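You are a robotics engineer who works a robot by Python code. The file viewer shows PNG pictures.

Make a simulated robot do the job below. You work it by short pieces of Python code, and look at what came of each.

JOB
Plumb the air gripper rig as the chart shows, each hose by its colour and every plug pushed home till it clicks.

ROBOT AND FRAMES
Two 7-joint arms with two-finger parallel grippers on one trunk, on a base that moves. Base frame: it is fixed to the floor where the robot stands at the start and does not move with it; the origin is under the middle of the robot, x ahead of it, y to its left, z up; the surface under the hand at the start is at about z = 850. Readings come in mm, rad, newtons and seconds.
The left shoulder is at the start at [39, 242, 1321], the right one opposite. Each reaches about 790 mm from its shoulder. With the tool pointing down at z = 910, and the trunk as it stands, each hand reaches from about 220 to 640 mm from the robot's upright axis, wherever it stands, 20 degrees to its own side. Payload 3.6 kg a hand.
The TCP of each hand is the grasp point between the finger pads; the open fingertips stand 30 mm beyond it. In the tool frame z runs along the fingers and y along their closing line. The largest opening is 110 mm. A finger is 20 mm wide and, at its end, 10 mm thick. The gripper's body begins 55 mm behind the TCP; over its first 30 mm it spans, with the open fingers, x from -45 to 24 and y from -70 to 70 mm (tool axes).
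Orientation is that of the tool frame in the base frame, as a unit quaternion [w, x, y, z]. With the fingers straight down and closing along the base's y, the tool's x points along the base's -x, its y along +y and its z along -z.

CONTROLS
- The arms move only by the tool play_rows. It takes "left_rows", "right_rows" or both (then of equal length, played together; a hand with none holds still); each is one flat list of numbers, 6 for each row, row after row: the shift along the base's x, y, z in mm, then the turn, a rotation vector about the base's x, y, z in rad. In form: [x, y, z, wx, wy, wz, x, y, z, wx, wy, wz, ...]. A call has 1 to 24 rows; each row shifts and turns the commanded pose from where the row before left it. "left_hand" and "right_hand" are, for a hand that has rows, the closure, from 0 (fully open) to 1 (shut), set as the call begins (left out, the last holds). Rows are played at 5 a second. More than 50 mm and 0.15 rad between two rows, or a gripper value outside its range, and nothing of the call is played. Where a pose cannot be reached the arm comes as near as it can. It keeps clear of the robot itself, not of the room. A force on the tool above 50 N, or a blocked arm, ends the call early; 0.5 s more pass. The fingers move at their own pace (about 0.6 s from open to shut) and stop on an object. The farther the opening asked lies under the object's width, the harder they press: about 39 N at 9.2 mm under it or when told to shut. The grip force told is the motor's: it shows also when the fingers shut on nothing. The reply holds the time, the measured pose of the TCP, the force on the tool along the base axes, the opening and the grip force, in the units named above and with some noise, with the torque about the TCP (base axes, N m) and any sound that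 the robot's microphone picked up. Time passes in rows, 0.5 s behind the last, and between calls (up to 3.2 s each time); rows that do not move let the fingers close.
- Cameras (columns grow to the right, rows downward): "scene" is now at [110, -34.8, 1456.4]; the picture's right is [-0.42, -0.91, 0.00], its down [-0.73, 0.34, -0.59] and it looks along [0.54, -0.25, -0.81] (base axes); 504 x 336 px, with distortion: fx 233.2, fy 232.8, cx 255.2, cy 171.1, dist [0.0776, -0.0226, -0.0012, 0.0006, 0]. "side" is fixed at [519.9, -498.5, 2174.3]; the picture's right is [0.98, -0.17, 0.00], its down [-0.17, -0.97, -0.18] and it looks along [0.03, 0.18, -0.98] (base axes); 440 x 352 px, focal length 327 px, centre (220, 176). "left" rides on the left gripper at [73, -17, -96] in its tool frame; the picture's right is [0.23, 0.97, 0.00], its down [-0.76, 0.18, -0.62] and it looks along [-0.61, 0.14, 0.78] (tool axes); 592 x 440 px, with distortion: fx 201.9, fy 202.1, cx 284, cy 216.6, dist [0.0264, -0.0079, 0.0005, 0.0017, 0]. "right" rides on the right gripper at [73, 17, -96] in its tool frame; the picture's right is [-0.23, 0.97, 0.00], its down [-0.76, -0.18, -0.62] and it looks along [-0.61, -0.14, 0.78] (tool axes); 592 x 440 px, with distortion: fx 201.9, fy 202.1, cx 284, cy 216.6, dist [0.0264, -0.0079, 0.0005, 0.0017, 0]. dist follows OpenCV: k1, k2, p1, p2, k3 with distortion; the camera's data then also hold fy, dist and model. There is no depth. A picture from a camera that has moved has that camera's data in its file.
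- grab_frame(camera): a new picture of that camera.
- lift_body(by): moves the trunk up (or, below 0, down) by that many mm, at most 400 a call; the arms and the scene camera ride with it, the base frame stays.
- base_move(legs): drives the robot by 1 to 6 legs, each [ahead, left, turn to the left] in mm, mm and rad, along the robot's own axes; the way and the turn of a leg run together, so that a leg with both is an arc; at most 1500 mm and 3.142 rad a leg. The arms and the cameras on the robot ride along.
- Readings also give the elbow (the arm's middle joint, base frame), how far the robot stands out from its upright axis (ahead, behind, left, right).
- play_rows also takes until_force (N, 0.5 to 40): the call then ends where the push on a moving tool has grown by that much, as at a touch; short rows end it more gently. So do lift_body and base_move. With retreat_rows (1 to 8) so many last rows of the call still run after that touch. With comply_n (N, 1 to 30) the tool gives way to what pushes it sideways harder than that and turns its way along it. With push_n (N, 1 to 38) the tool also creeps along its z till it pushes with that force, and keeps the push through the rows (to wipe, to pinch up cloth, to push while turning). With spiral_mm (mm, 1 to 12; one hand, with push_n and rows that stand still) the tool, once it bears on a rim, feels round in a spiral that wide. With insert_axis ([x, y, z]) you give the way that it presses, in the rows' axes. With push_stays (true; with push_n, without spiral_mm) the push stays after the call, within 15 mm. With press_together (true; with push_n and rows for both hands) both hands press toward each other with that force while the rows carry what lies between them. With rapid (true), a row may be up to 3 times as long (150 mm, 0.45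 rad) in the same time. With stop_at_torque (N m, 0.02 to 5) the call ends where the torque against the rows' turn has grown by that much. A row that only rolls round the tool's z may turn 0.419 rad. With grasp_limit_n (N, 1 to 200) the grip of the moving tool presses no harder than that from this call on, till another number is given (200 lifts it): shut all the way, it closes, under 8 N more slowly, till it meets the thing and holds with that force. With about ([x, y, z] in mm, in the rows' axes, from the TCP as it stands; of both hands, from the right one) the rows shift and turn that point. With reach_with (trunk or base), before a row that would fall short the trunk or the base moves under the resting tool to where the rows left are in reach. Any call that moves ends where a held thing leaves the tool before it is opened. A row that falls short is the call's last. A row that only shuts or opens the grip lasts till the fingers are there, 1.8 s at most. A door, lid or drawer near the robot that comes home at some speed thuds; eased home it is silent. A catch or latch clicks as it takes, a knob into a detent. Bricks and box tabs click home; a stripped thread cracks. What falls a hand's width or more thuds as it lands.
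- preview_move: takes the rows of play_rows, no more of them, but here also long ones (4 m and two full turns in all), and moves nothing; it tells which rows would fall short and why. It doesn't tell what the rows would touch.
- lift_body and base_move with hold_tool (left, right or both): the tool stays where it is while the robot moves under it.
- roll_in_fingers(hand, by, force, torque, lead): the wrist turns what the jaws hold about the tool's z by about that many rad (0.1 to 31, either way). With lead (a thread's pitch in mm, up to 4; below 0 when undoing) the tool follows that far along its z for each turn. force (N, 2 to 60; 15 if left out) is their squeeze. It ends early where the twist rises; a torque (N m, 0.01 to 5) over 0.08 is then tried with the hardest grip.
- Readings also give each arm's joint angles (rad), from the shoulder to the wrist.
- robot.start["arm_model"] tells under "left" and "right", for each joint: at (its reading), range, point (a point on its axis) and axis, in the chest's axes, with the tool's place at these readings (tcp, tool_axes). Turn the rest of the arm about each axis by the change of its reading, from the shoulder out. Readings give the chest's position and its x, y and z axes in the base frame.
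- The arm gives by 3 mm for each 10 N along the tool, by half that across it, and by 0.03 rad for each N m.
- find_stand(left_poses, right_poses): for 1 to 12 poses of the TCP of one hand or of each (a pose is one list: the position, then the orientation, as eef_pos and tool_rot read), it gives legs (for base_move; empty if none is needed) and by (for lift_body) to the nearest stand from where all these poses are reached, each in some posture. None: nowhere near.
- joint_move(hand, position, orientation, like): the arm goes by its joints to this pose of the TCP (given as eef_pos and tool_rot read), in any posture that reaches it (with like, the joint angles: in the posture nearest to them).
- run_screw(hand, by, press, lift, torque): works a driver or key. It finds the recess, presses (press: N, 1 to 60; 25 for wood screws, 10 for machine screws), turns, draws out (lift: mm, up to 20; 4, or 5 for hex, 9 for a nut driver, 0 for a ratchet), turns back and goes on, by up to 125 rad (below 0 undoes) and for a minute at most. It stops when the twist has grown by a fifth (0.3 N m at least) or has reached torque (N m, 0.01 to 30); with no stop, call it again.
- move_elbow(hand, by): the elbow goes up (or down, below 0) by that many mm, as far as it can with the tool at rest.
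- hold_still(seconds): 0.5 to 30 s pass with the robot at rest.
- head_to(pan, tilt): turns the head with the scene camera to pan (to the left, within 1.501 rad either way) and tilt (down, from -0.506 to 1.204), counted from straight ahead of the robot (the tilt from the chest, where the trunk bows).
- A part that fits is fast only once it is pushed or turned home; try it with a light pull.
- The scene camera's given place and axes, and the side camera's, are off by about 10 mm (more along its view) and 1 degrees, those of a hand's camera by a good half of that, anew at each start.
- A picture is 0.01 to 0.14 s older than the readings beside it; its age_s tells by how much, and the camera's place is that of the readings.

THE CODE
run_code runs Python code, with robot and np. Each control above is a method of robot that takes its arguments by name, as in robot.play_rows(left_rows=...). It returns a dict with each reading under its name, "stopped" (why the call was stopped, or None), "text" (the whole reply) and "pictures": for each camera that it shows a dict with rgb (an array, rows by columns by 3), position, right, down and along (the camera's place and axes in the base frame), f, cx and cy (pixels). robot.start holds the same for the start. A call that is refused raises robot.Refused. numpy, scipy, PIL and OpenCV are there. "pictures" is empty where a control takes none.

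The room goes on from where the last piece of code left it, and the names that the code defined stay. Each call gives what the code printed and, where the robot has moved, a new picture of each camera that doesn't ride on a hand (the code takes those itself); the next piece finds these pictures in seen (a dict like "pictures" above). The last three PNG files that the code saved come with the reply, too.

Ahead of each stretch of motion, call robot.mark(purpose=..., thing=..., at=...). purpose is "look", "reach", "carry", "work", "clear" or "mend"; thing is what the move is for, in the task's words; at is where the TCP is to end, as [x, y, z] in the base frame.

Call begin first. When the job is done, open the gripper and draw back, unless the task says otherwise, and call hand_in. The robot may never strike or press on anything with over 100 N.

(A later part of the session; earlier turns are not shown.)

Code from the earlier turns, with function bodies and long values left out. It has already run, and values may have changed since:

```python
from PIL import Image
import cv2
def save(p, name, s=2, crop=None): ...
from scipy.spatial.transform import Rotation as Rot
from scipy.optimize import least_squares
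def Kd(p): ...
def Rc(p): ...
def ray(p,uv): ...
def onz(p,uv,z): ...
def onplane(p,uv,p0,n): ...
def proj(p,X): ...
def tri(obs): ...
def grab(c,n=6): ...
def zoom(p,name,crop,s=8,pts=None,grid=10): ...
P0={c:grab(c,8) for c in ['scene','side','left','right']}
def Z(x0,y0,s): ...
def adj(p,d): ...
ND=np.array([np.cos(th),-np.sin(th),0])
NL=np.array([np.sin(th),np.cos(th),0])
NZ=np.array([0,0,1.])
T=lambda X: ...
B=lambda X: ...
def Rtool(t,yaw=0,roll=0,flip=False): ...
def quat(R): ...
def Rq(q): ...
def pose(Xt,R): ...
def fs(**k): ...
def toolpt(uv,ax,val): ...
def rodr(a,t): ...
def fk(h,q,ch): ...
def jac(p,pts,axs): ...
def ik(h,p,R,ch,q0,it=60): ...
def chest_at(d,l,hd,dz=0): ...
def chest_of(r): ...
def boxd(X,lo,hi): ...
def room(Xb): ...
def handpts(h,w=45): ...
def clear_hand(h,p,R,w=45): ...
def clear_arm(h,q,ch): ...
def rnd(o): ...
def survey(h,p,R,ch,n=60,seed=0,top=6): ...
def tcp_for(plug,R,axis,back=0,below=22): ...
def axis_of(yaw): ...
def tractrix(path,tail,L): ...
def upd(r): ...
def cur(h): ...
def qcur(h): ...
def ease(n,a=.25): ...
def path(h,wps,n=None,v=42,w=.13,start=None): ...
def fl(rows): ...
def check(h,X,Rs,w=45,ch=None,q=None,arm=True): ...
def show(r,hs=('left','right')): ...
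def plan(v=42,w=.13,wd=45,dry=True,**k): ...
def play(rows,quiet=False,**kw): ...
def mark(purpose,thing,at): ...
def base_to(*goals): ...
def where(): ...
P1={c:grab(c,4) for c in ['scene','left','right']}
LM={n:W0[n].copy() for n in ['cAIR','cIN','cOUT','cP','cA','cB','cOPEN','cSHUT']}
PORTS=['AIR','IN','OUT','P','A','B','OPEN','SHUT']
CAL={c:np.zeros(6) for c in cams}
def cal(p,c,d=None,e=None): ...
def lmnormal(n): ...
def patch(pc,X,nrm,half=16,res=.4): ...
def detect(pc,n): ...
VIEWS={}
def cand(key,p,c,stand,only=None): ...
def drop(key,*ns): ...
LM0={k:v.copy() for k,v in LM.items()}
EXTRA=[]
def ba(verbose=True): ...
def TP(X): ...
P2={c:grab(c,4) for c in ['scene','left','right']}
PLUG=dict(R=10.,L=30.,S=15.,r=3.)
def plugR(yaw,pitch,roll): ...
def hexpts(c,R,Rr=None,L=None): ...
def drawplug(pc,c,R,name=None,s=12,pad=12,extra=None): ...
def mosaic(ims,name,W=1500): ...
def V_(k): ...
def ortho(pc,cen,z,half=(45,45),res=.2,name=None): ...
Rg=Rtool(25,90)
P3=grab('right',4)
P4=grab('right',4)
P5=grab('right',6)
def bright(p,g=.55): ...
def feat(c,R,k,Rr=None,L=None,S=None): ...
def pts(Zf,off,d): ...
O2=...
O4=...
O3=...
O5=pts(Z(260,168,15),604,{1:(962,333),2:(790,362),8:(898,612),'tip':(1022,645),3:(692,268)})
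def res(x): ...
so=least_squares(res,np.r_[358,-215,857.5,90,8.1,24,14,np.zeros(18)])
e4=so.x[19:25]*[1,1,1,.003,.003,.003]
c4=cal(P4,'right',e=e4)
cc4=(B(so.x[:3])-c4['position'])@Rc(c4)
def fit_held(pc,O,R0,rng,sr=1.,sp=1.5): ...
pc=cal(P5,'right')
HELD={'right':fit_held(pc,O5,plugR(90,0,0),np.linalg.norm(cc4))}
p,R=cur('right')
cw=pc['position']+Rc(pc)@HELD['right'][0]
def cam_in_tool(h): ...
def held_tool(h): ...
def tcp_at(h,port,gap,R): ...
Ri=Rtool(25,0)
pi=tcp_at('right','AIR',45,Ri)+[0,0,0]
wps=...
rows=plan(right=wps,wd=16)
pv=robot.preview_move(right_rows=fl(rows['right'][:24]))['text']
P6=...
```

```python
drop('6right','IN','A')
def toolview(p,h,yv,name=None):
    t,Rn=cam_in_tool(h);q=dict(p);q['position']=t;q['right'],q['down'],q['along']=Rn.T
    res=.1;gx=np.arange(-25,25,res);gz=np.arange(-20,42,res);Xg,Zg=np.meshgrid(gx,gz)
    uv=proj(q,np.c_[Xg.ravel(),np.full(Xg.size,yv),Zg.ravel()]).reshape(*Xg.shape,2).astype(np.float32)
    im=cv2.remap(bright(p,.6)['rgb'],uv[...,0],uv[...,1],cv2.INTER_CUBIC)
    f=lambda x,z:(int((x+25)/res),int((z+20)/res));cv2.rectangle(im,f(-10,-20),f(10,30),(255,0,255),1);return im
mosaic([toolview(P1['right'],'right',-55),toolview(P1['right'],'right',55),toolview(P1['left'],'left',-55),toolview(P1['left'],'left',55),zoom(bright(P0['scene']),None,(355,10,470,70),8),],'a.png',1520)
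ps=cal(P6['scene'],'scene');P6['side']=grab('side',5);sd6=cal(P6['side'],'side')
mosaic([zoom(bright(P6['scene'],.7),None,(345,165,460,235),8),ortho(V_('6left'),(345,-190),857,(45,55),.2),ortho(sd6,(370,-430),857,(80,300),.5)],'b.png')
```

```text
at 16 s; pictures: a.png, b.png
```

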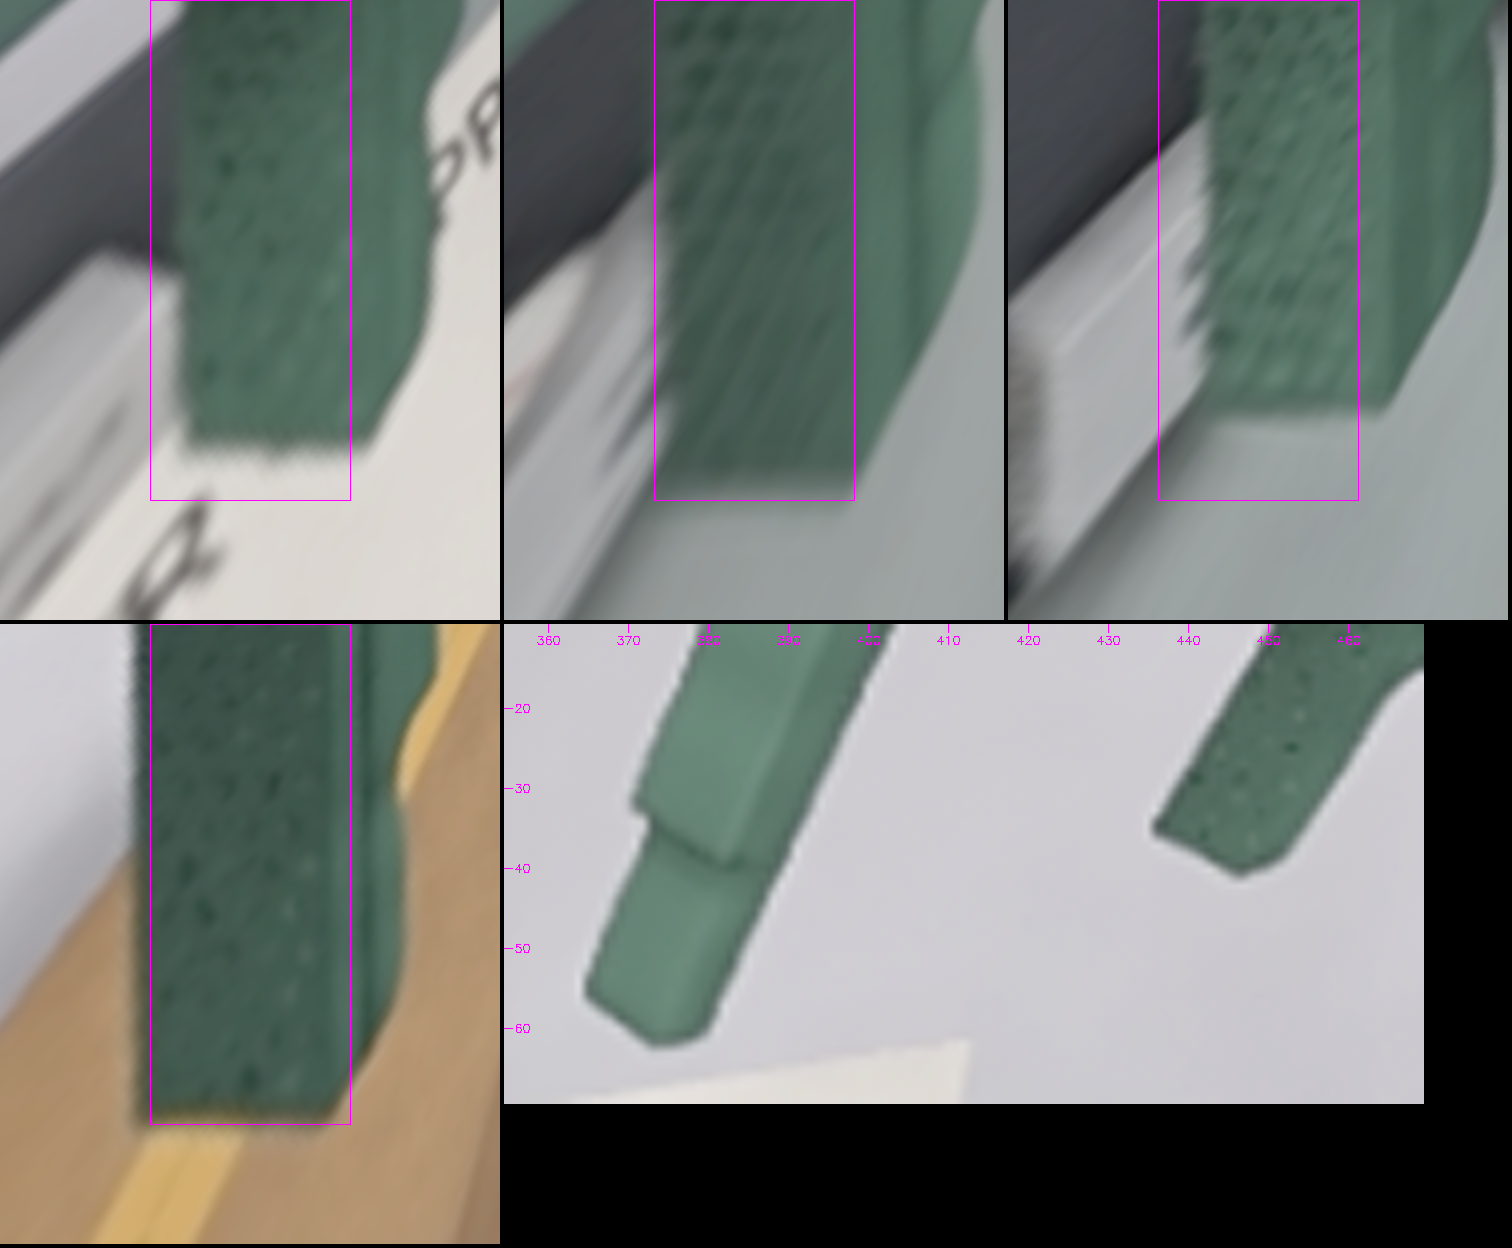

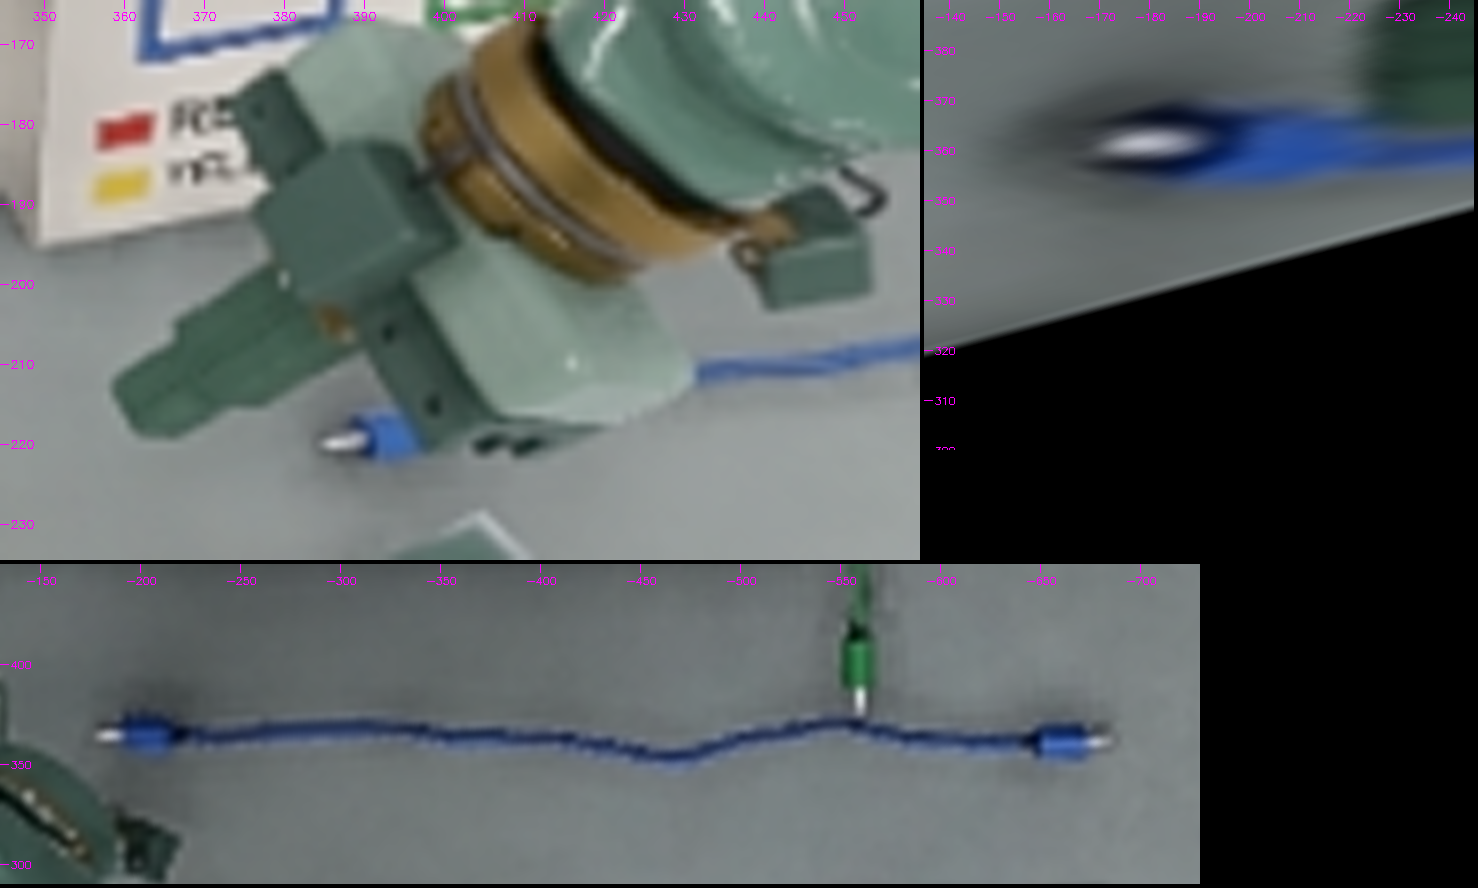

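```python
def toolpix(h,yv,a,b):
    t,Rn=cam_in_tool(h);q=dict(P1[h]);q['position']=t;q['right'],q['down'],q['along']=Rn.T
    return proj(q,[a*.1-25,yv,b*.1-20])
PADS={'right':[((-1,-55),toolpix('right',-55,185,447)),((1,-55),toolpix('right',-55,372,450)),((-1,55),toolpix('right',55,650-504,492)),((1,55),toolpix('right',55,857-504,488))],
      'left':[((-1,-55),toolpix('left',-55,1192-1008,415)),((1,-55),toolpix('left',-55,1390-1008,412)),((-1,55),toolpix('left',55,133,1128-624)),((1,55),toolpix('left',55,332,1120-624))]}
def padres(C,L):
    r=[]
    for h in PADS:
        sg=1 if h=='right' else -1;Rn=Rq(robot.start[h+'_tool_rot']).T@Rc(P0[h]);t=np.array([72.5,17*sg,-95.2])
        q=dict(P1[h]);q['position']=t+Rn@C[h][:3];q['right'],q['down'],q['along']=(Rn@Rot.from_rotvec(C[h][3:]).as_matrix()).T
        for (sx,y),uv in PADS[h]: r+=list((proj(q,[10*sx,y,30])-uv)/1.0)
    return np.array(r)
print(padres(CAL,LM))
EXTRA[:]=[padres]
import inspect
def ba(verbose=True):
    keys=[k for k in VIEWS if VIEWS[k]['obs']];ns=list(LM);cs=['scene','left','right']
    def unpack(x):
        return {c:x[6*i:6*i+6] for i,c in enumerate(cs)},dict(zip(ns,x[18:18+3*len(ns)].reshape(-1,3))),dict(zip(keys,x[18+3*len(ns):].reshape(-1,6)))
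    def vres(k,C,L,E):
        V=VIEWS[k];pc=cal(V['p'],V['c'],C[V['c']],E[k]);nn=list(V['obs'])
        return np.r_[((np.atleast_2d(proj(pc,np.array([L[n] for n in nn])))-np.array([V['obs'][n] for n in nn]))/.25).ravel(),E[k]/([.8]*3+[.002]*3)]
    def gres(C,L):
        r=[]
        for c in cs:
            kk=1 if c=='scene' else .55;r.append(C[c]/([6*kk]*3+[.01*kk]*3))
        for n in ns: r.append((L[n]-LM0[n])/30)
        Pt=T(np.array([L[n] for n in PORTS]));A=np.c_[np.ones(8),Pt[:,1]];r.append((Pt[:,0]-A@np.linalg.lstsq(A,Pt[:,0],rcond=None)[0])/.5)
        r.append(np.array([Pt[6,2]-Pt[7,2],Pt[4,2]-Pt[5,2],Pt[1,2]-Pt[2,2]])/.3)
        for f in EXTRA: r.append(f(C,L))
        return np.concatenate(r)
    def res(x):
        C,L,E=unpack(x);return np.concatenate([vres(k,C,L,E) for k in keys]+[gres(C,L)])
    x0=np.r_[np.concatenate([CAL[c] for c in cs]),np.concatenate([LM[n] for n in ns]),np.concatenate([VIEWS[k]['e'] for k in keys])]
    sc_=np.r_[np.tile([1,1,1,.003,.003,.003],3),np.ones(3*len(ns)),np.tile([1,1,1,.003,.003,.003],len(keys))]
    ng=18+3*len(ns);off=np.r_[0,np.cumsum([2*len(VIEWS[k]['obs'])+6 for k in keys])]
    def J(y):
        x=x0+y*sc_;r0=res(x);M=np.zeros((len(r0),len(x)));h=1e-4
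        for j in range(ng):
            xx=x.copy();xx[j]+=h*sc_[j];M[:,j]=(res(xx)-r0)/h
        for j in range(6):
            xx=x.copy();xx[ng+j::6]+=h*sc_[ng+j];dr=(res(xx)-r0)/h
            for i in range(len(keys)):M[off[i]:off[i+1],ng+6*i+j]=dr[off[i]:off[i+1]]
        return M
    so=least_squares(lambda y:res(x0+y*sc_),np.zeros(len(x0)),jac=J,loss='soft_l1',max_nfev=12)
    C,L,E=unpack(x0+so.x*sc_);CAL.update(C);LM.update(L)
    sd_=np.sqrt(np.diag(np.linalg.inv(so.jac.T@so.jac)))*sc_
    for k in keys:VIEWS[k]['e']=E[k]
    if verbose:
        for i,c in enumerate(cs):print(c,C[c][:3],np.degrees(C[c][3:]),'sd',sd_[6*i:6*i+3])
        for i,n in enumerate(ns):
            if not n.startswith('c'):print(n,T(L[n]),'sd',sd_[18+3*i:21+3*i])
        for k in keys[-verbose if verbose>1 else 0:]:
            V=VIEWS[k];pc=cal(V['p'],V['c'],e=E[k]);er={n:round(float(np.linalg.norm(proj(pc,L[n])-uv)),1) for n,uv in V['obs'].items()}
            print(k,'e',E[k][:3],np.degrees(E[k][3:]),{n:v for n,v in er.items() if v>.5})
ba();print(padres(CAL,LM));print('plug in tool at the failed grasp',held_tool('right')[0])
ps=cal(P6['scene'],'scene');p,R=cur('right')
im=zoom(bright(P6['scene'],.7),None,(345,165,460,235),12)
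def wire(im,pc,lo,hi,p,R,x0,y0,s,col):
    import itertools
    V=np.array(list(itertools.product(*zip(lo,hi))),float);U=proj(pc,p+V@R.T);f=lambda q:tuple(int(round(v)) for v in((q-[x0,y0]+.5)*s-.5))
    for i in range(8):
        for b in(1,2,4):
            if not i&b: cv2.line(im,f(U[i]),f(U[i|b]),col,1,cv2.LINE_AA)
wire(im,ps,[-45,-18,-85],[-15,18,-55],p,R,345,165,12,(255,0,0));wire(im,ps,[-10,-10,0],[10,10,30],p,R,345,165,12,(255,255,0));wire(im,ps,[-24,-55,-105],[24,55,-78],p,R,345,165,12,(255,255,255))
Image.fromarray(im).save('a.png')
```

```text
[ 3.65 -0.61  3.47 -1.05 -0.33 -1.01 -0.53 -0.28  4.4  -2.25  5.07 -1.    1.06 -1.36  1.   -2.4 ]
scene [ 0.28  4.14 -3.2 ] [-0.3  -0.81 -0.7 ] sd [1.46 3.26 1.23]
left [ 3.61 -3.69  6.12] [ 0.28  0.22 -0.2 ] sd [0.51 0.58 0.73]
right [ 2.39  1.59 -2.3 ] [0.37 0.15 0.51] sd [0.65 0.63 0.84]
AIR [683.04 276.43 918.5 ] sd [1.21 1.1  1.1 ]
IN [682.82 181.66 918.58] sd [1.13 1.16 1.15]
OUT [682.7  129.78 918.59] sd [1.05 1.14 1.14]
P [682.39   7.02 908.2 ] sd [0.91 1.12 0.96]
A [682.46  33.93 973.19] sd [0.87 1.07 0.91]
B [682.18 -19.89 973.12] sd [0.88 1.08 0.9 ]
OPEN [ 681.85 -137.52 1013.1 ] sd [0.99 1.31 1.09]
SHUT [ 681.73 -189.12 1013.09] sd [1.07 2.13 1.11]
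0scene e [-0.04  0.2   0.03] [0.01 0.01 0.03] {}
0left e [-0.1   0.08 -0.02] [ 0.01  0.01 -0.01] {}
0right e [ 0.03  0.39 -0.17] [ 0.07  0.   -0.04] {}
1scene e [ 0.   -0.08 -0.05] [-0. -0.  0.] {}
1left e [ 0.28 -0.26  0.03] [-0.02 -0.05 -0.01] {}
1right e [-0.45  0.27 -0.05] [0.08 0.08 0.  ] {}
2scene e [-0.04 -0.09  0.02] [-0. -0. -0.] {}
2left e [-0.14 -0.14 -0.41] [ 0.09  0.02 -0.03] {}
2right e [ 0.21 -0.46  0.35] [-0.01 -0.03 -0.02] {}
3right e [ 0.16 -0.42 -0.28] [-0.01  0.02 -0.03] {}
6left e [0.13 0.33 0.07] [-0.04  0.05  0.08] {}
6right e [-0.06  0.07  0.67] [ 0.03 -0.08  0.01] {}
[ 1.21  0.61  0.62 -0.11 -0.51 -0.2  -0.75  0.1  -0.   -0.52  0.18  0.31 -0.04  0.86  0.04 -0.44]
plug in tool at the failed grasp [-3.57 -0.47 31.24]
at 16 s; pictures: a.png
```

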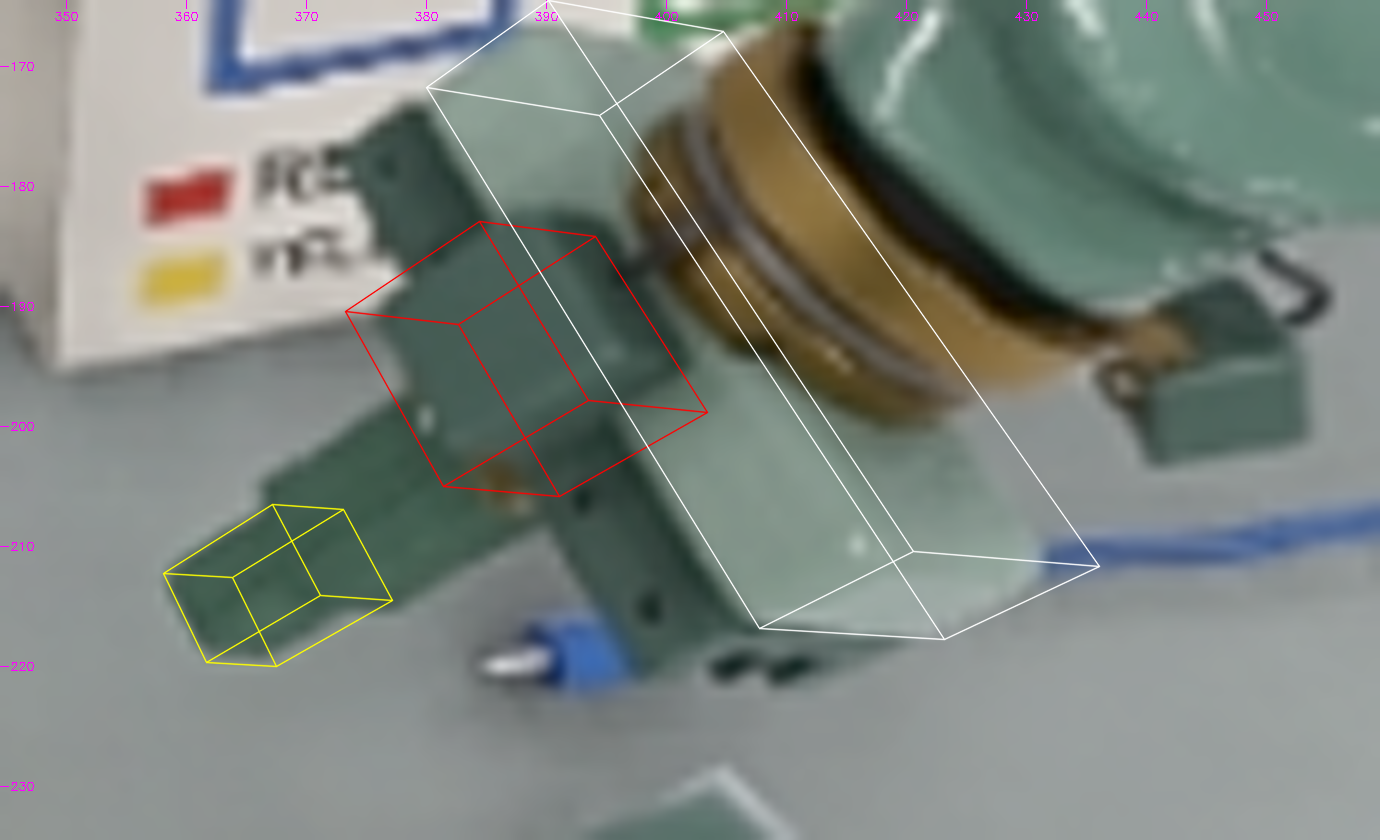

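```python
ZT=848.6; ZP=ZT+6.9
def tcp_grasp(c,yaw,t,h=0):
    """c: plug centre (d,l); the fingers' front corner ends 1.5 mm behind the plug's front face, lowest corner h over the table"""
    a=np.radians(t);fw=10*np.cos(a)+30*np.sin(a)+1.5-PLUG['L']/2
    return B([c[0],c[1],ZT+h+10*np.sin(a)+30*np.cos(a)])-axis_of(yaw)*fw
Rg=Rtool(12,90);pg=tcp_grasp((361.5,-201),90,12)
mark('mend','blue hose plug',pg)
rows=plan(right=[(pg+[0,0,50]+axis_of(90)*25,Rg),(pg+[0,0,18],Rg)],v=30,dry=False)
r=play(rows,right_hand=0.66)
P7=grab('right',5);pc=cal(P7,'right')
mosaic([drawplug(bright(pc),B([361.5,-201,ZP]),plugR(90,0,0),pad=35),ortho(pc,(361,-201),ZP,(30,40),.15)],'a.png')
```

```text
right T [ 359.5 -204.9  899. ] z [-0.    0.21 -0.98] x [-0.   -0.98 -0.21] F [ 0.5 -0.4 -0.1] tq [-0.01 -0.    0.01] w 37.0 0.1 q [ 1.18  1.7  -2.07  1.85  1.79 -0.69 -1.17] elbow [ 199. -301. 1316.]
stopped: None | time_s: 18.0 ; right joints allow a turn about the tool's z of: [4.189, -1.745] ; stops so far: 1
at 18 s; pictures: scene, side, a.png
```

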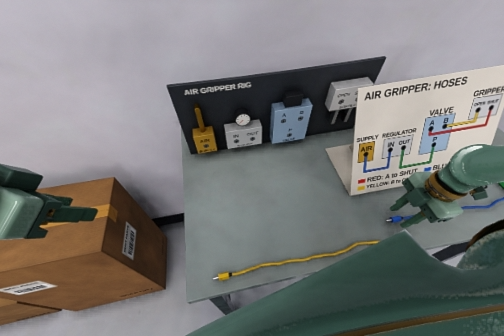

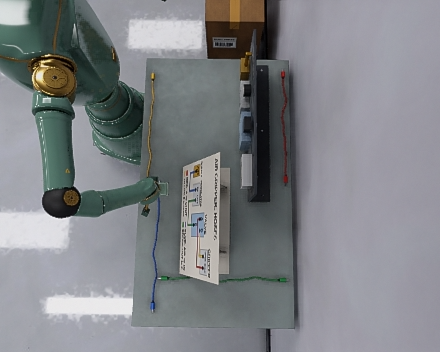

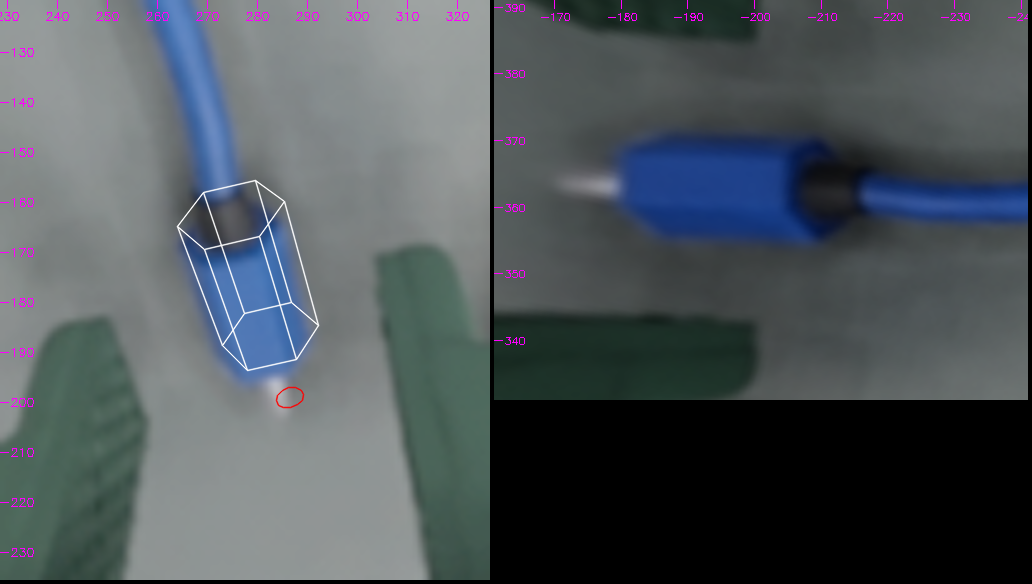

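```python
def tcp_from(pc,h):
    t,Rn=cam_in_tool(h);R=Rc(pc)@Rn.T;return pc['position']-R@t,R
def descend(h,pc,c,yaw,t,extra=3):
    p,R=tcp_from(pc,h);g=tcp_grasp(c,yaw,t);Rg=Rtool(t,yaw);dv=g-p;dw=Rot.from_matrix(Rg@R.T).as_rotvec()
    print('shift',T(dv),'turn',np.degrees(T(dw)))
    dz=dv[2];n1=max(2,int(np.ceil((-dz-5)/4.5)));rows=np.zeros((n1,6));rows[:,2]=(dz+5)/n1
    k=max(1,n1-1);rows[:k,:2]=dv[:2]/k;rows[:k,3:]=dw/k
    m=int(np.ceil((5+extra)/1.6));r2=np.zeros((m,6));r2[:,2]=-1.6
    return play({h:np.vstack([rows,r2])},until_force=2.0)
r=descend('right',pc,(362.8,-198.7),89.3,12)
P8=grab('right',4)
```

```text
shift [  0.88   1.03 -17.81] turn [ 0.13 -0.04 -0.45]
right T [ 363.2 -204.6  881.6] z [ 0.    0.2  -0.98] x [-0.01 -0.98 -0.2 ] F [-0.3  0.3  2. ] tq [ 0.    0.   -0.03] w 36.7 0.1 q [ 1.16  1.64 -2.09  1.81  1.8  -0.62 -1.19] elbow [ 211. -297. 1308.]
stopped: stopped in row 8 (right hand): the force on the tool changed by as much as was asked; the commanded pose now lies on the row's line, as far along as the tool got | time_s: 20.0 ; right joints allow a turn about the tool's z of: [4.189, -1.745] ; stops so far: 1 ; stopped in row 8 (right hand): the force on the tool changed by as much as was asked; the commanded pose now lies on the row's line, as far along as the tool got
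at 20 s; pictures: scene, side
```

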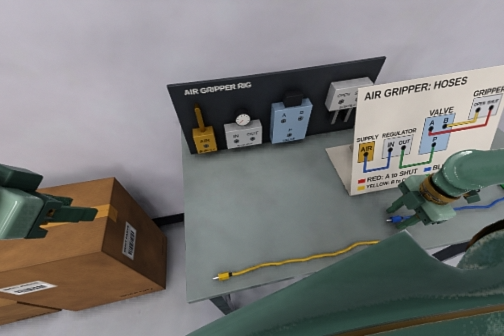

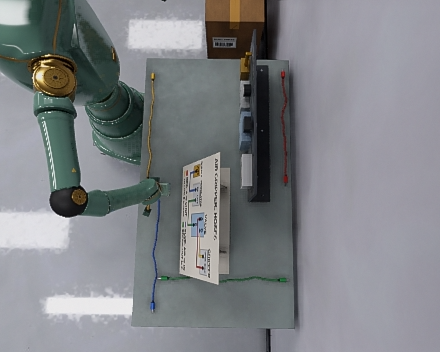

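```python
r=play({'right':np.zeros((1,6))},right_hand=1.0,grasp_limit_n=25)
P9=grab('right',5)
mark('carry','blue hose to AIR',cur('right')[0]+[0,0,20])
rows=np.zeros((6,6));rows[:4,2]=[3,6,7,4]
r=play({'right':rows})
P10=grab('right',5)
mosaic([zoom(bright(p),None,(258,160,305,225),10,grid=5) for p in(P8,P9,P10)],'a.png')
```

```text
right T [ 363.6 -204.1  881.6] z [ 0.    0.2  -0.98] x [-0.01 -0.98 -0.2 ] F [-0.1 -0.3  1.8] tq [ 0.01 -0.05  0.  ] w 14.5 23.4 q [ 1.15  1.64 -2.09  1.81  1.79 -0.62 -1.19] elbow [ 211. -297. 1308.]
stopped: None | time_s: 21.3 ; right joints allow a turn about the tool's z of: [4.189, -1.745] ; stops so far: 1
right T [ 363.5 -205.1  901.5] z [ 0.    0.2  -0.98] x [-0.01 -0.98 -0.2 ] F [ 0.8  0.9 -0.4] tq [-0.03  0.04  0.01] w 14.5 22.5 q [ 1.17  1.7  -2.04  1.86  1.8  -0.7  -1.16] elbow [ 195. -300. 1316.]
stopped: None | time_s: 22.6 ; right joints allow a turn about the tool's z of: [4.189, -1.745] ; stops so far: 1
at 23 s; pictures: scene, side, a.png
```

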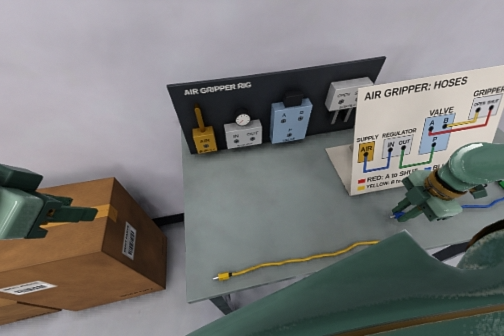

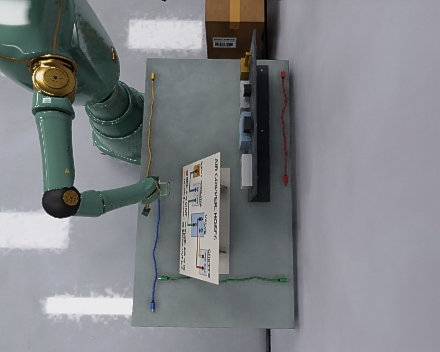

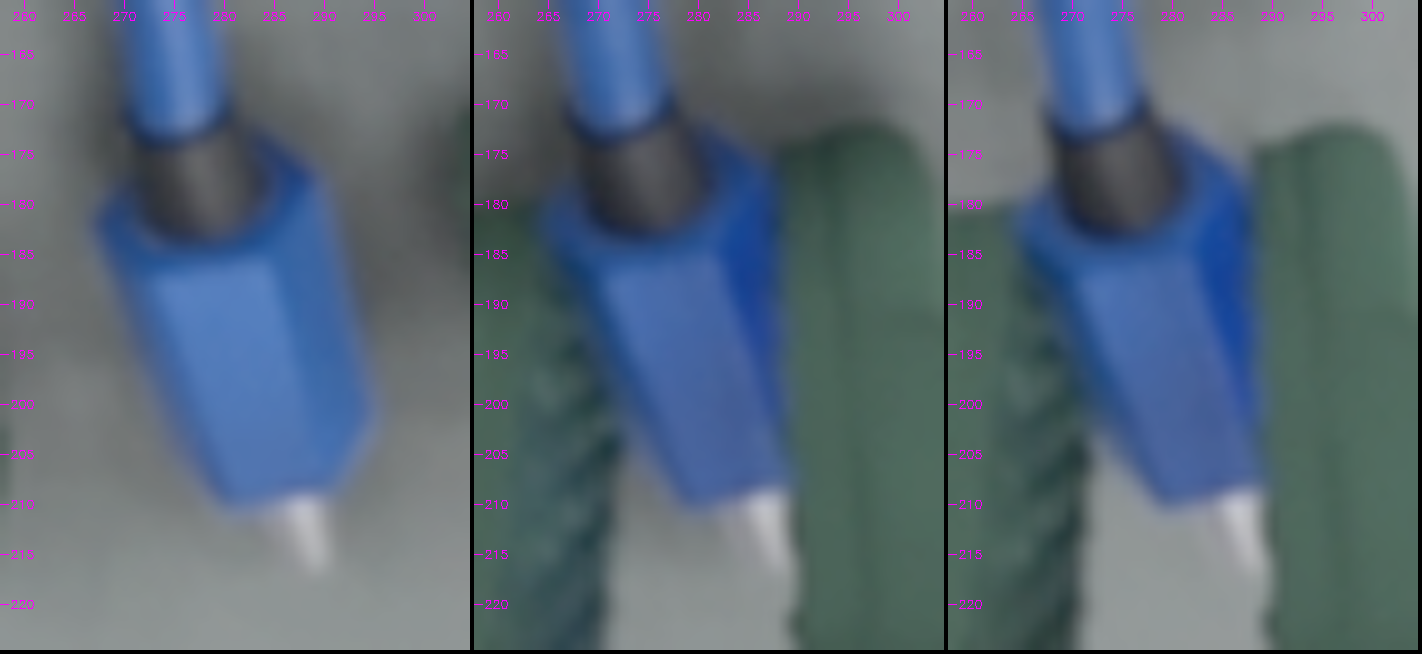

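```python
def toolcam(p,h):
    t,Rn=cam_in_tool(h);q=dict(p);q['position']=t;q['right'],q['down'],q['along']=Rn.T;return q
def plug_in_tool(t,y=0,pt=0,ro=0):
    return Rtool(t,0).T@plugR(0,0,0)@Rot.from_euler('ZYX',[y,-pt,ro],degrees=True).as_matrix()
def fit_held(h,p,O,t,sp=1.5,sh=.7,show=None):
    q=toolcam(p,h);a=np.radians(t);dn=np.array([np.sin(a),0,np.cos(a)]);dep=10*np.sin(a)+30*np.cos(a)-6.9
    def ft(c,R,k):
        if k=='tip': return c+R@[PLUG['L']/2+PLUG['S'],0,PLUG['r']*.85]
        return hexpts(c,R)[k]
    def f(x):
        R=plug_in_tool(t,*x[3:]);return np.r_[np.concatenate([(proj(q,ft(x[:3],R,k))-uv)/.4 for k,uv in O.items()]),(x[:3]@dn-dep)/sh,x[1]/1.,x[3]/1.5,x[4]/sp,x[5]/20]
    so=least_squares(f,np.r_[0,0,25,0,0,0]);x=so.x;R=plug_in_tool(t,*x[3:])
    print('in tool',x[:3],'depth',x[:3]@dn-dep,'yaw pitch roll',x[3:],'max res',np.abs(so.fun).max())
    tt,Rn=cam_in_tool(h);HELD[h]=(Rn.T@(x[:3]-tt),Rn.T@R)
    return drawplug(bright(q),x[:3],R,pad=10)
O10=pts(Z(258,160,10),948,{1:(1198,250),2:(1078,268),3:(1015,218),8:(1160,510),7:(1258,490),'tip':(1256,573)})
Image.fromarray(fit_held('right',P10,O10,12)).save('c.png')
_hp=handpts
def handpts(h,w=45):
    P=_hp(h,w);P=P[P[:,0]!=-35]
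    return np.vstack([P,[[-37,y,z,8] for y in(-8,8) for z in(-66,-75,-84)]])
Ri=Rtool(12,0,-20);pi=tcp_at('right','AIR',35,Ri)
print('home',rnd(clear_hand('right',tcp_at('right','AIR',-14.5,Ri)+B([3.5,-5,6]),Ri,16)))
Rg=cur('right')[1]
wps=[(B([364,-170,935]),Rg),(B([372,-60,960]),Rtool(12,87)),(B([430,110,985]),Rtool(12,70,-5)),(B([495,285,1005]),Rtool(12,35,-14)),(B([560,290,980]),Rtool(12,8,-20)),(pi,Ri)]
rows=plan(right=wps,wd=16);print(T(pi))
check('right',[tcp_at('right','AIR',-15,Ri)],[Ri],16,q=np.array([1.29,0.26,-1.76,1.39,1.24,-1.43,1.98]))
```

```text
in tool [ 0.23  0.41 25.29] depth 0.25968737808673836 yaw pitch roll [-0.63 -0.    0.51] max res 2.2440560600938397
home {'table': 64, 'panel': 20, 'blocks': 1}
right rows 24 hand {'table': 21, 'panel': 73, 'blocks': 52, 'chart': 79} arm {} ikfail 0 q [ 1.24  0.42 -1.63  1.31  1.48 -1.02  1.5 ]
every row is in reach
[616.55 267.57 941.65]
right rows 0 hand {'table': 58, 'panel': 23, 'blocks': 4} arm {'panel': 43, 'blocks': 76} ikfail 0 q [ 1.24  0.31 -1.58  1.01  1.63 -1.02  1.23]
at 23 s; pictures: scene, side, c.png
```

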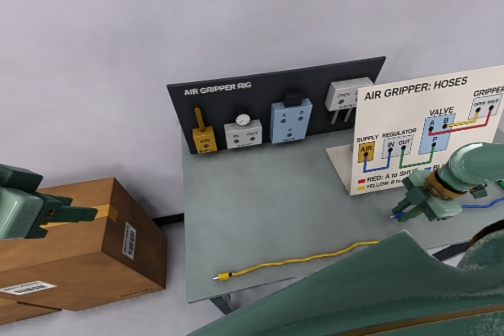

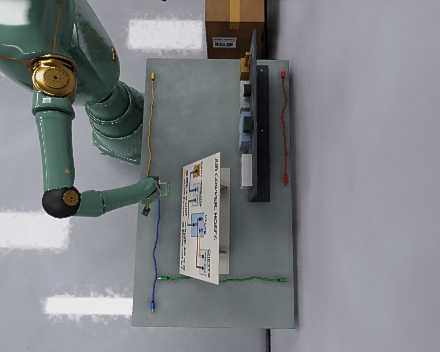

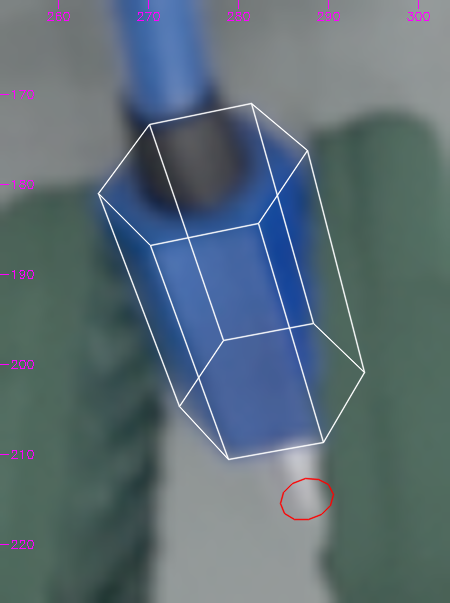

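```python
mark('carry','blue hose to AIR',pi)
r=play(rows)
P11={c:grab(c,5) for c in['scene','left','right']}
save(P11['right'],'a.png',2)
Image.fromarray(np.vstack([cand('11'+c,P11[c],c,1) for c in['left','right']])).save('c.png')
mosaic([zoom(bright(P11['right'],.7),None,(245,160,325,270),8,grid=5),zoom(bright(P10,.7),None,(245,160,325,270),8,grid=5)],'b.png')
```

```text
right T [615.1 269.  942.2] z [ 0.21  0.34 -0.92] x [-0.98  0.07 -0.2 ] F [ 0.8  0.3 -0.2] tq [-0.02 -0.01  0.  ] w 14.5 22.7 q [ 1.25  0.42 -1.65  1.31  1.48 -1.    1.5 ] elbow [ 444.  -32. 1210.]
stopped: None | time_s: 28.4 ; right joints allow a turn about the tool's z of: [1.396, -4.363] ; stops so far: 1
at 29 s; pictures: scene, side, a.png, c.png, b.png
```

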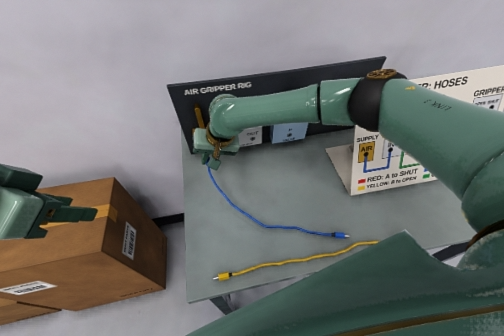

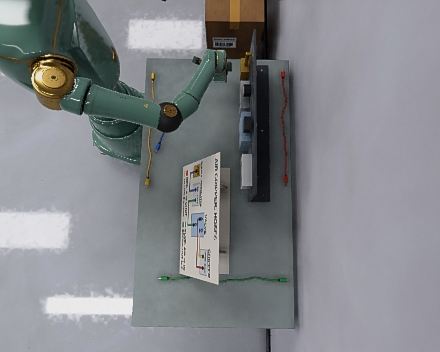

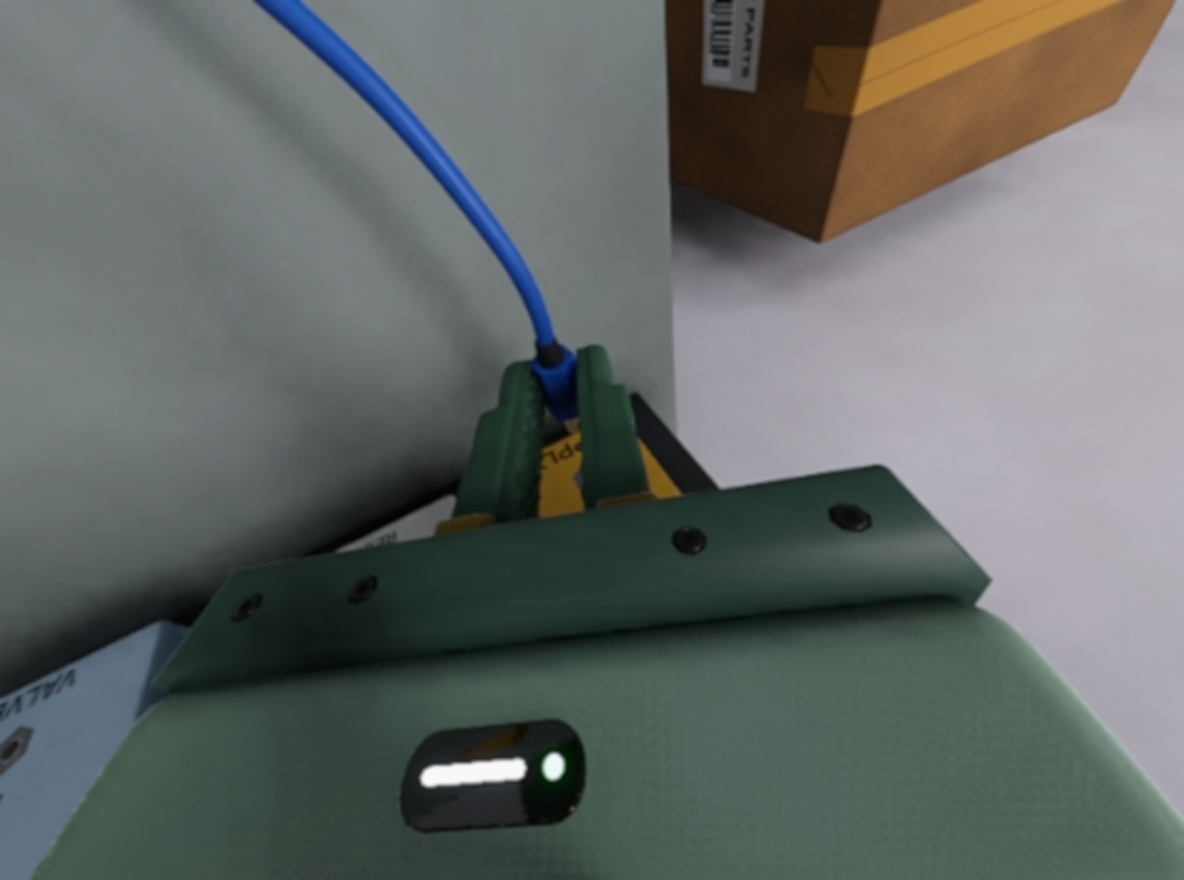

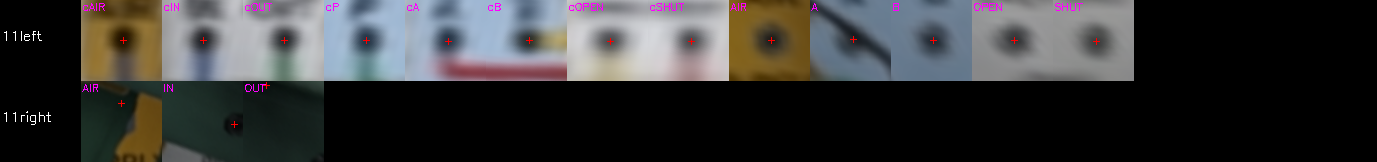

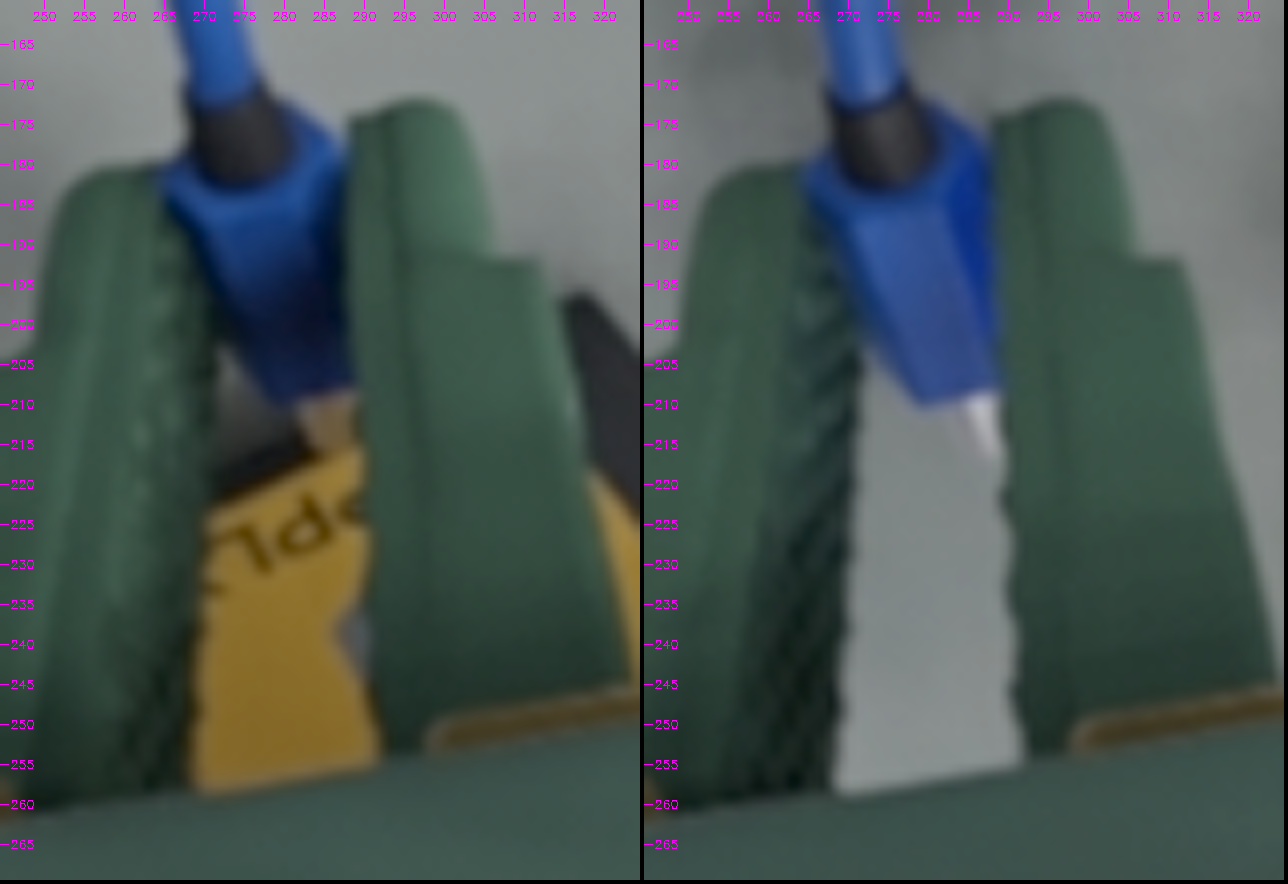

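```python
drop('11right','AIR','IN','OUT');drop('11left','A')
def portlines(n,Rh=8.7):
    a=np.radians(np.arange(7)*60+30);b=np.linspace(0,2*np.pi,17)
    return [LM[n]+Rh*(np.outer(np.cos(a),NL)+np.outer(np.sin(a),NZ)),LM[n]+3.2*(np.outer(np.cos(b),NL)+np.outer(np.sin(b),NZ))]
def pluglines(c,R):
    V=hexpts(c,R);b=np.linspace(0,2*np.pi,17);L=PLUG['L']/2
    o=[V[[0,1,2,3,4,5,0]],V[[6,7,8,9,10,11,6]]]+[V[[i,i+6]] for i in range(6)]
    o.append(c+np.c_[np.full(17,L+PLUG['S']),PLUG['r']*np.cos(b),PLUG['r']*np.sin(b)]@R.T);return o
def overlay(pc,lines,cen,half=30,s=10,g=.65):
    u=proj(pc,cen);x0,y0=int(max(u[0]-half,0)),int(max(u[1]-half,0));im=zoom(bright(pc,g),None,(x0,y0,x0+2*half,y0+2*half),s,grid=10)
    for Ln,col in lines:
        for l in Ln:
            U=(np.atleast_2d(proj(pc,l))-[x0,y0]+.5)*s-.5;cv2.polylines(im,[(U*16).astype(np.int32)],False,col,1,cv2.LINE_AA,4)
    return im
def held_world(h,pc): return pc['position']+Rc(pc)@HELD[h][0],Rc(pc)@HELD[h][1]
PLUG['r']=2.9
pr=cal(P11['right'],'right');pl=cal(P11['left'],'left');c,Rp=held_world('right',pr)
tip=c+Rp[:,0]*(PLUG['L']/2+PLUG['S']);print('tip',T(tip),'port',T(LM['AIR']),'axis',T(Rp[:,0]))
mosaic([overlay(pr,[(portlines('AIR'),(255,0,0)),(pluglines(c,Rp),(255,255,255))],(tip+LM['AIR'])/2,35,9),
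 overlay(pl,[(portlines('AIR'),(255,0,0)),(pluglines(c,Rp),(255,255,255))],(tip+c)/2,35,9),
 overlay(pl,[],(tip+c)/2,35,9),overlay(pr,[(portlines('P'),(255,0,0))],LM['P'],20,8),overlay(V_('6right'),[(portlines('B'),(255,0,0))],LM['B'],18,10)],'a.png')
```

```text
tip [647.58 277.52 919.35] port [683.04 276.43 918.5 ] axis [ 1.   -0.01 -0.  ]
at 29 s; pictures: a.png
```

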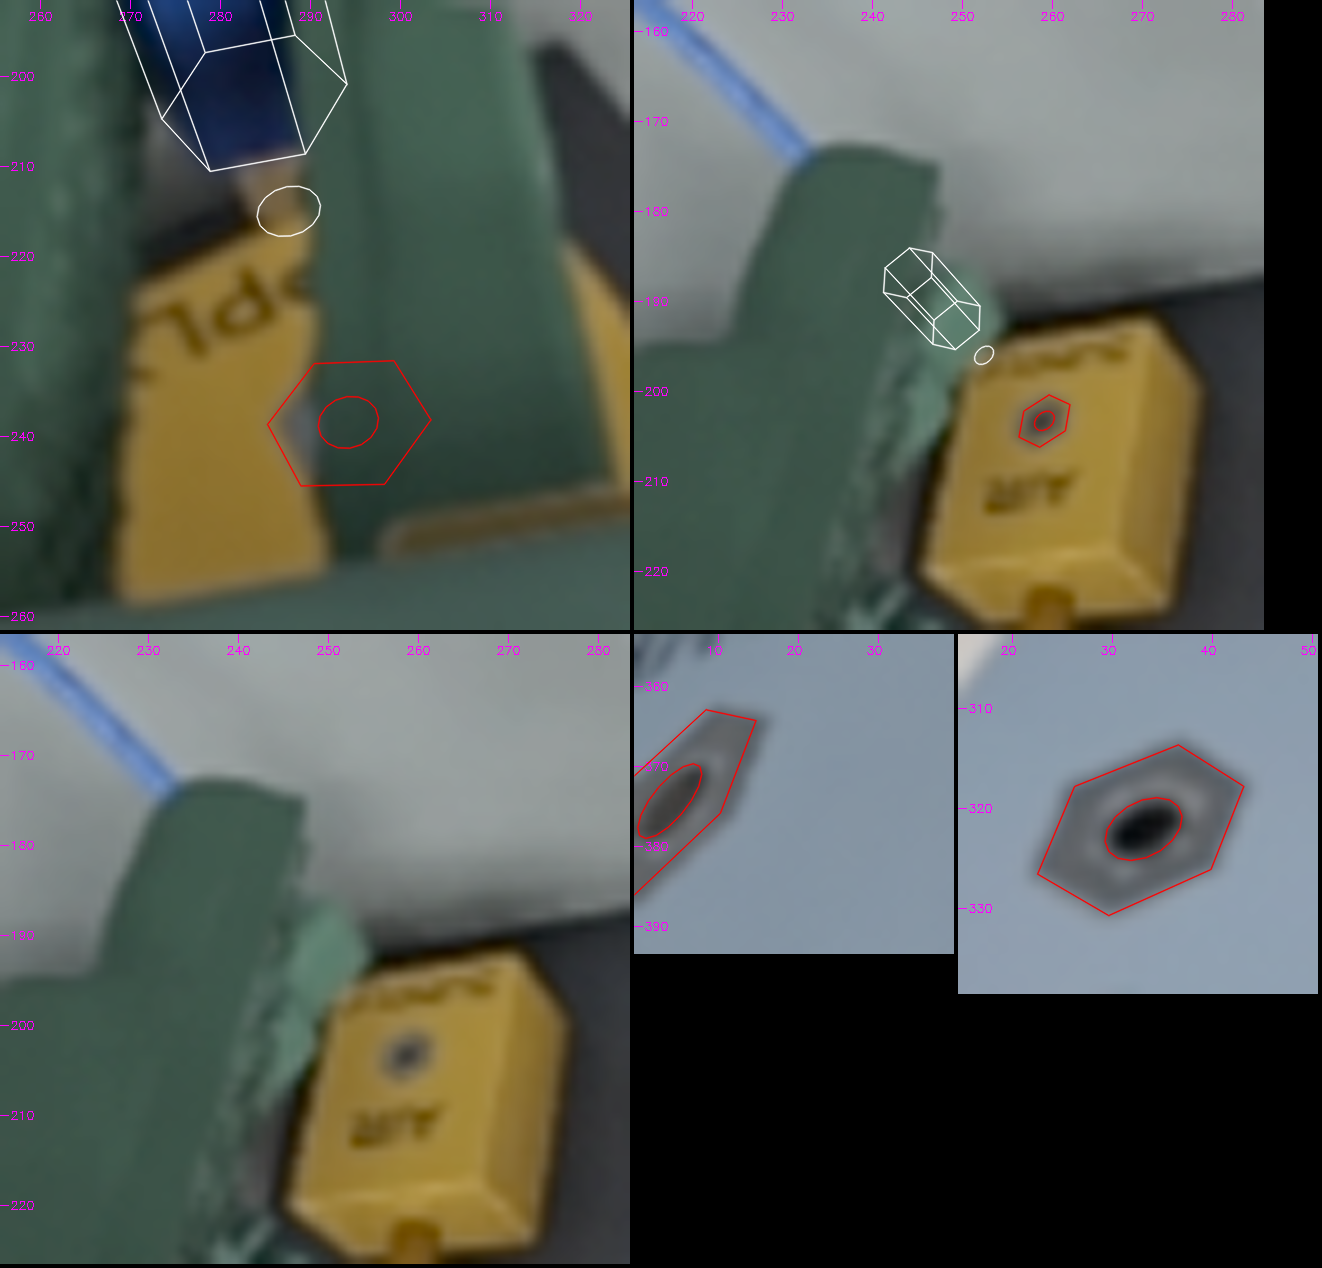

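```python
def line(h,dv,n,dw=None):
    s=np.diff(ease(n,.35));rows=np.zeros((n,6));rows[:,:3]=np.outer(s,dv)
    if dw is not None: rows[:,3:]=np.outer(s,dw)
    return {h:rows}
def aim(h,p,n,e=None):
    pc=cal(p,h,e=e);c,Rp=held_world(h,pc);tip=c+Rp[:,0]*(PLUG['L']/2+PLUG['S'])
    print('port - tip',T(LM[n]-tip),'axis',T(Rp[:,0])*57.3)
    return pc,c,Rp,tip
mark('work','blue plug into AIR',cur('right')[0]+ND*50)
r=play(line('right',B([31,-.3,-.9]),4))
P12=grab('right',5);pr,c,Rp,tip=aim('right',P12,'AIR')
mosaic([overlay(pr,[(portlines('AIR'),(255,0,0)),(pluglines(c,Rp),(255,255,255))],tip,30,10),overlay(pr,[],tip,30,10)],'a.png')
```

```text
right T [646.5 268.  940.8] z [ 0.21  0.34 -0.92] x [-0.98  0.07 -0.19] F [ 0.1 -0.1 -1.1] tq [-0.02  0.02  0.01] w 14.5 22.8 q [ 1.24  0.36 -1.61  1.14  1.57 -1.    1.34] elbow [ 440.  -15. 1210.]
stopped: None | time_s: 29.6 ; right joints allow a turn about the tool's z of: [1.571, -4.189] ; stops so far: 1
port - tip [ 3.1  -0.07  0.74] axis [57.3  -0.72 -0.18]
at 30 s; pictures: scene, side, a.png
```

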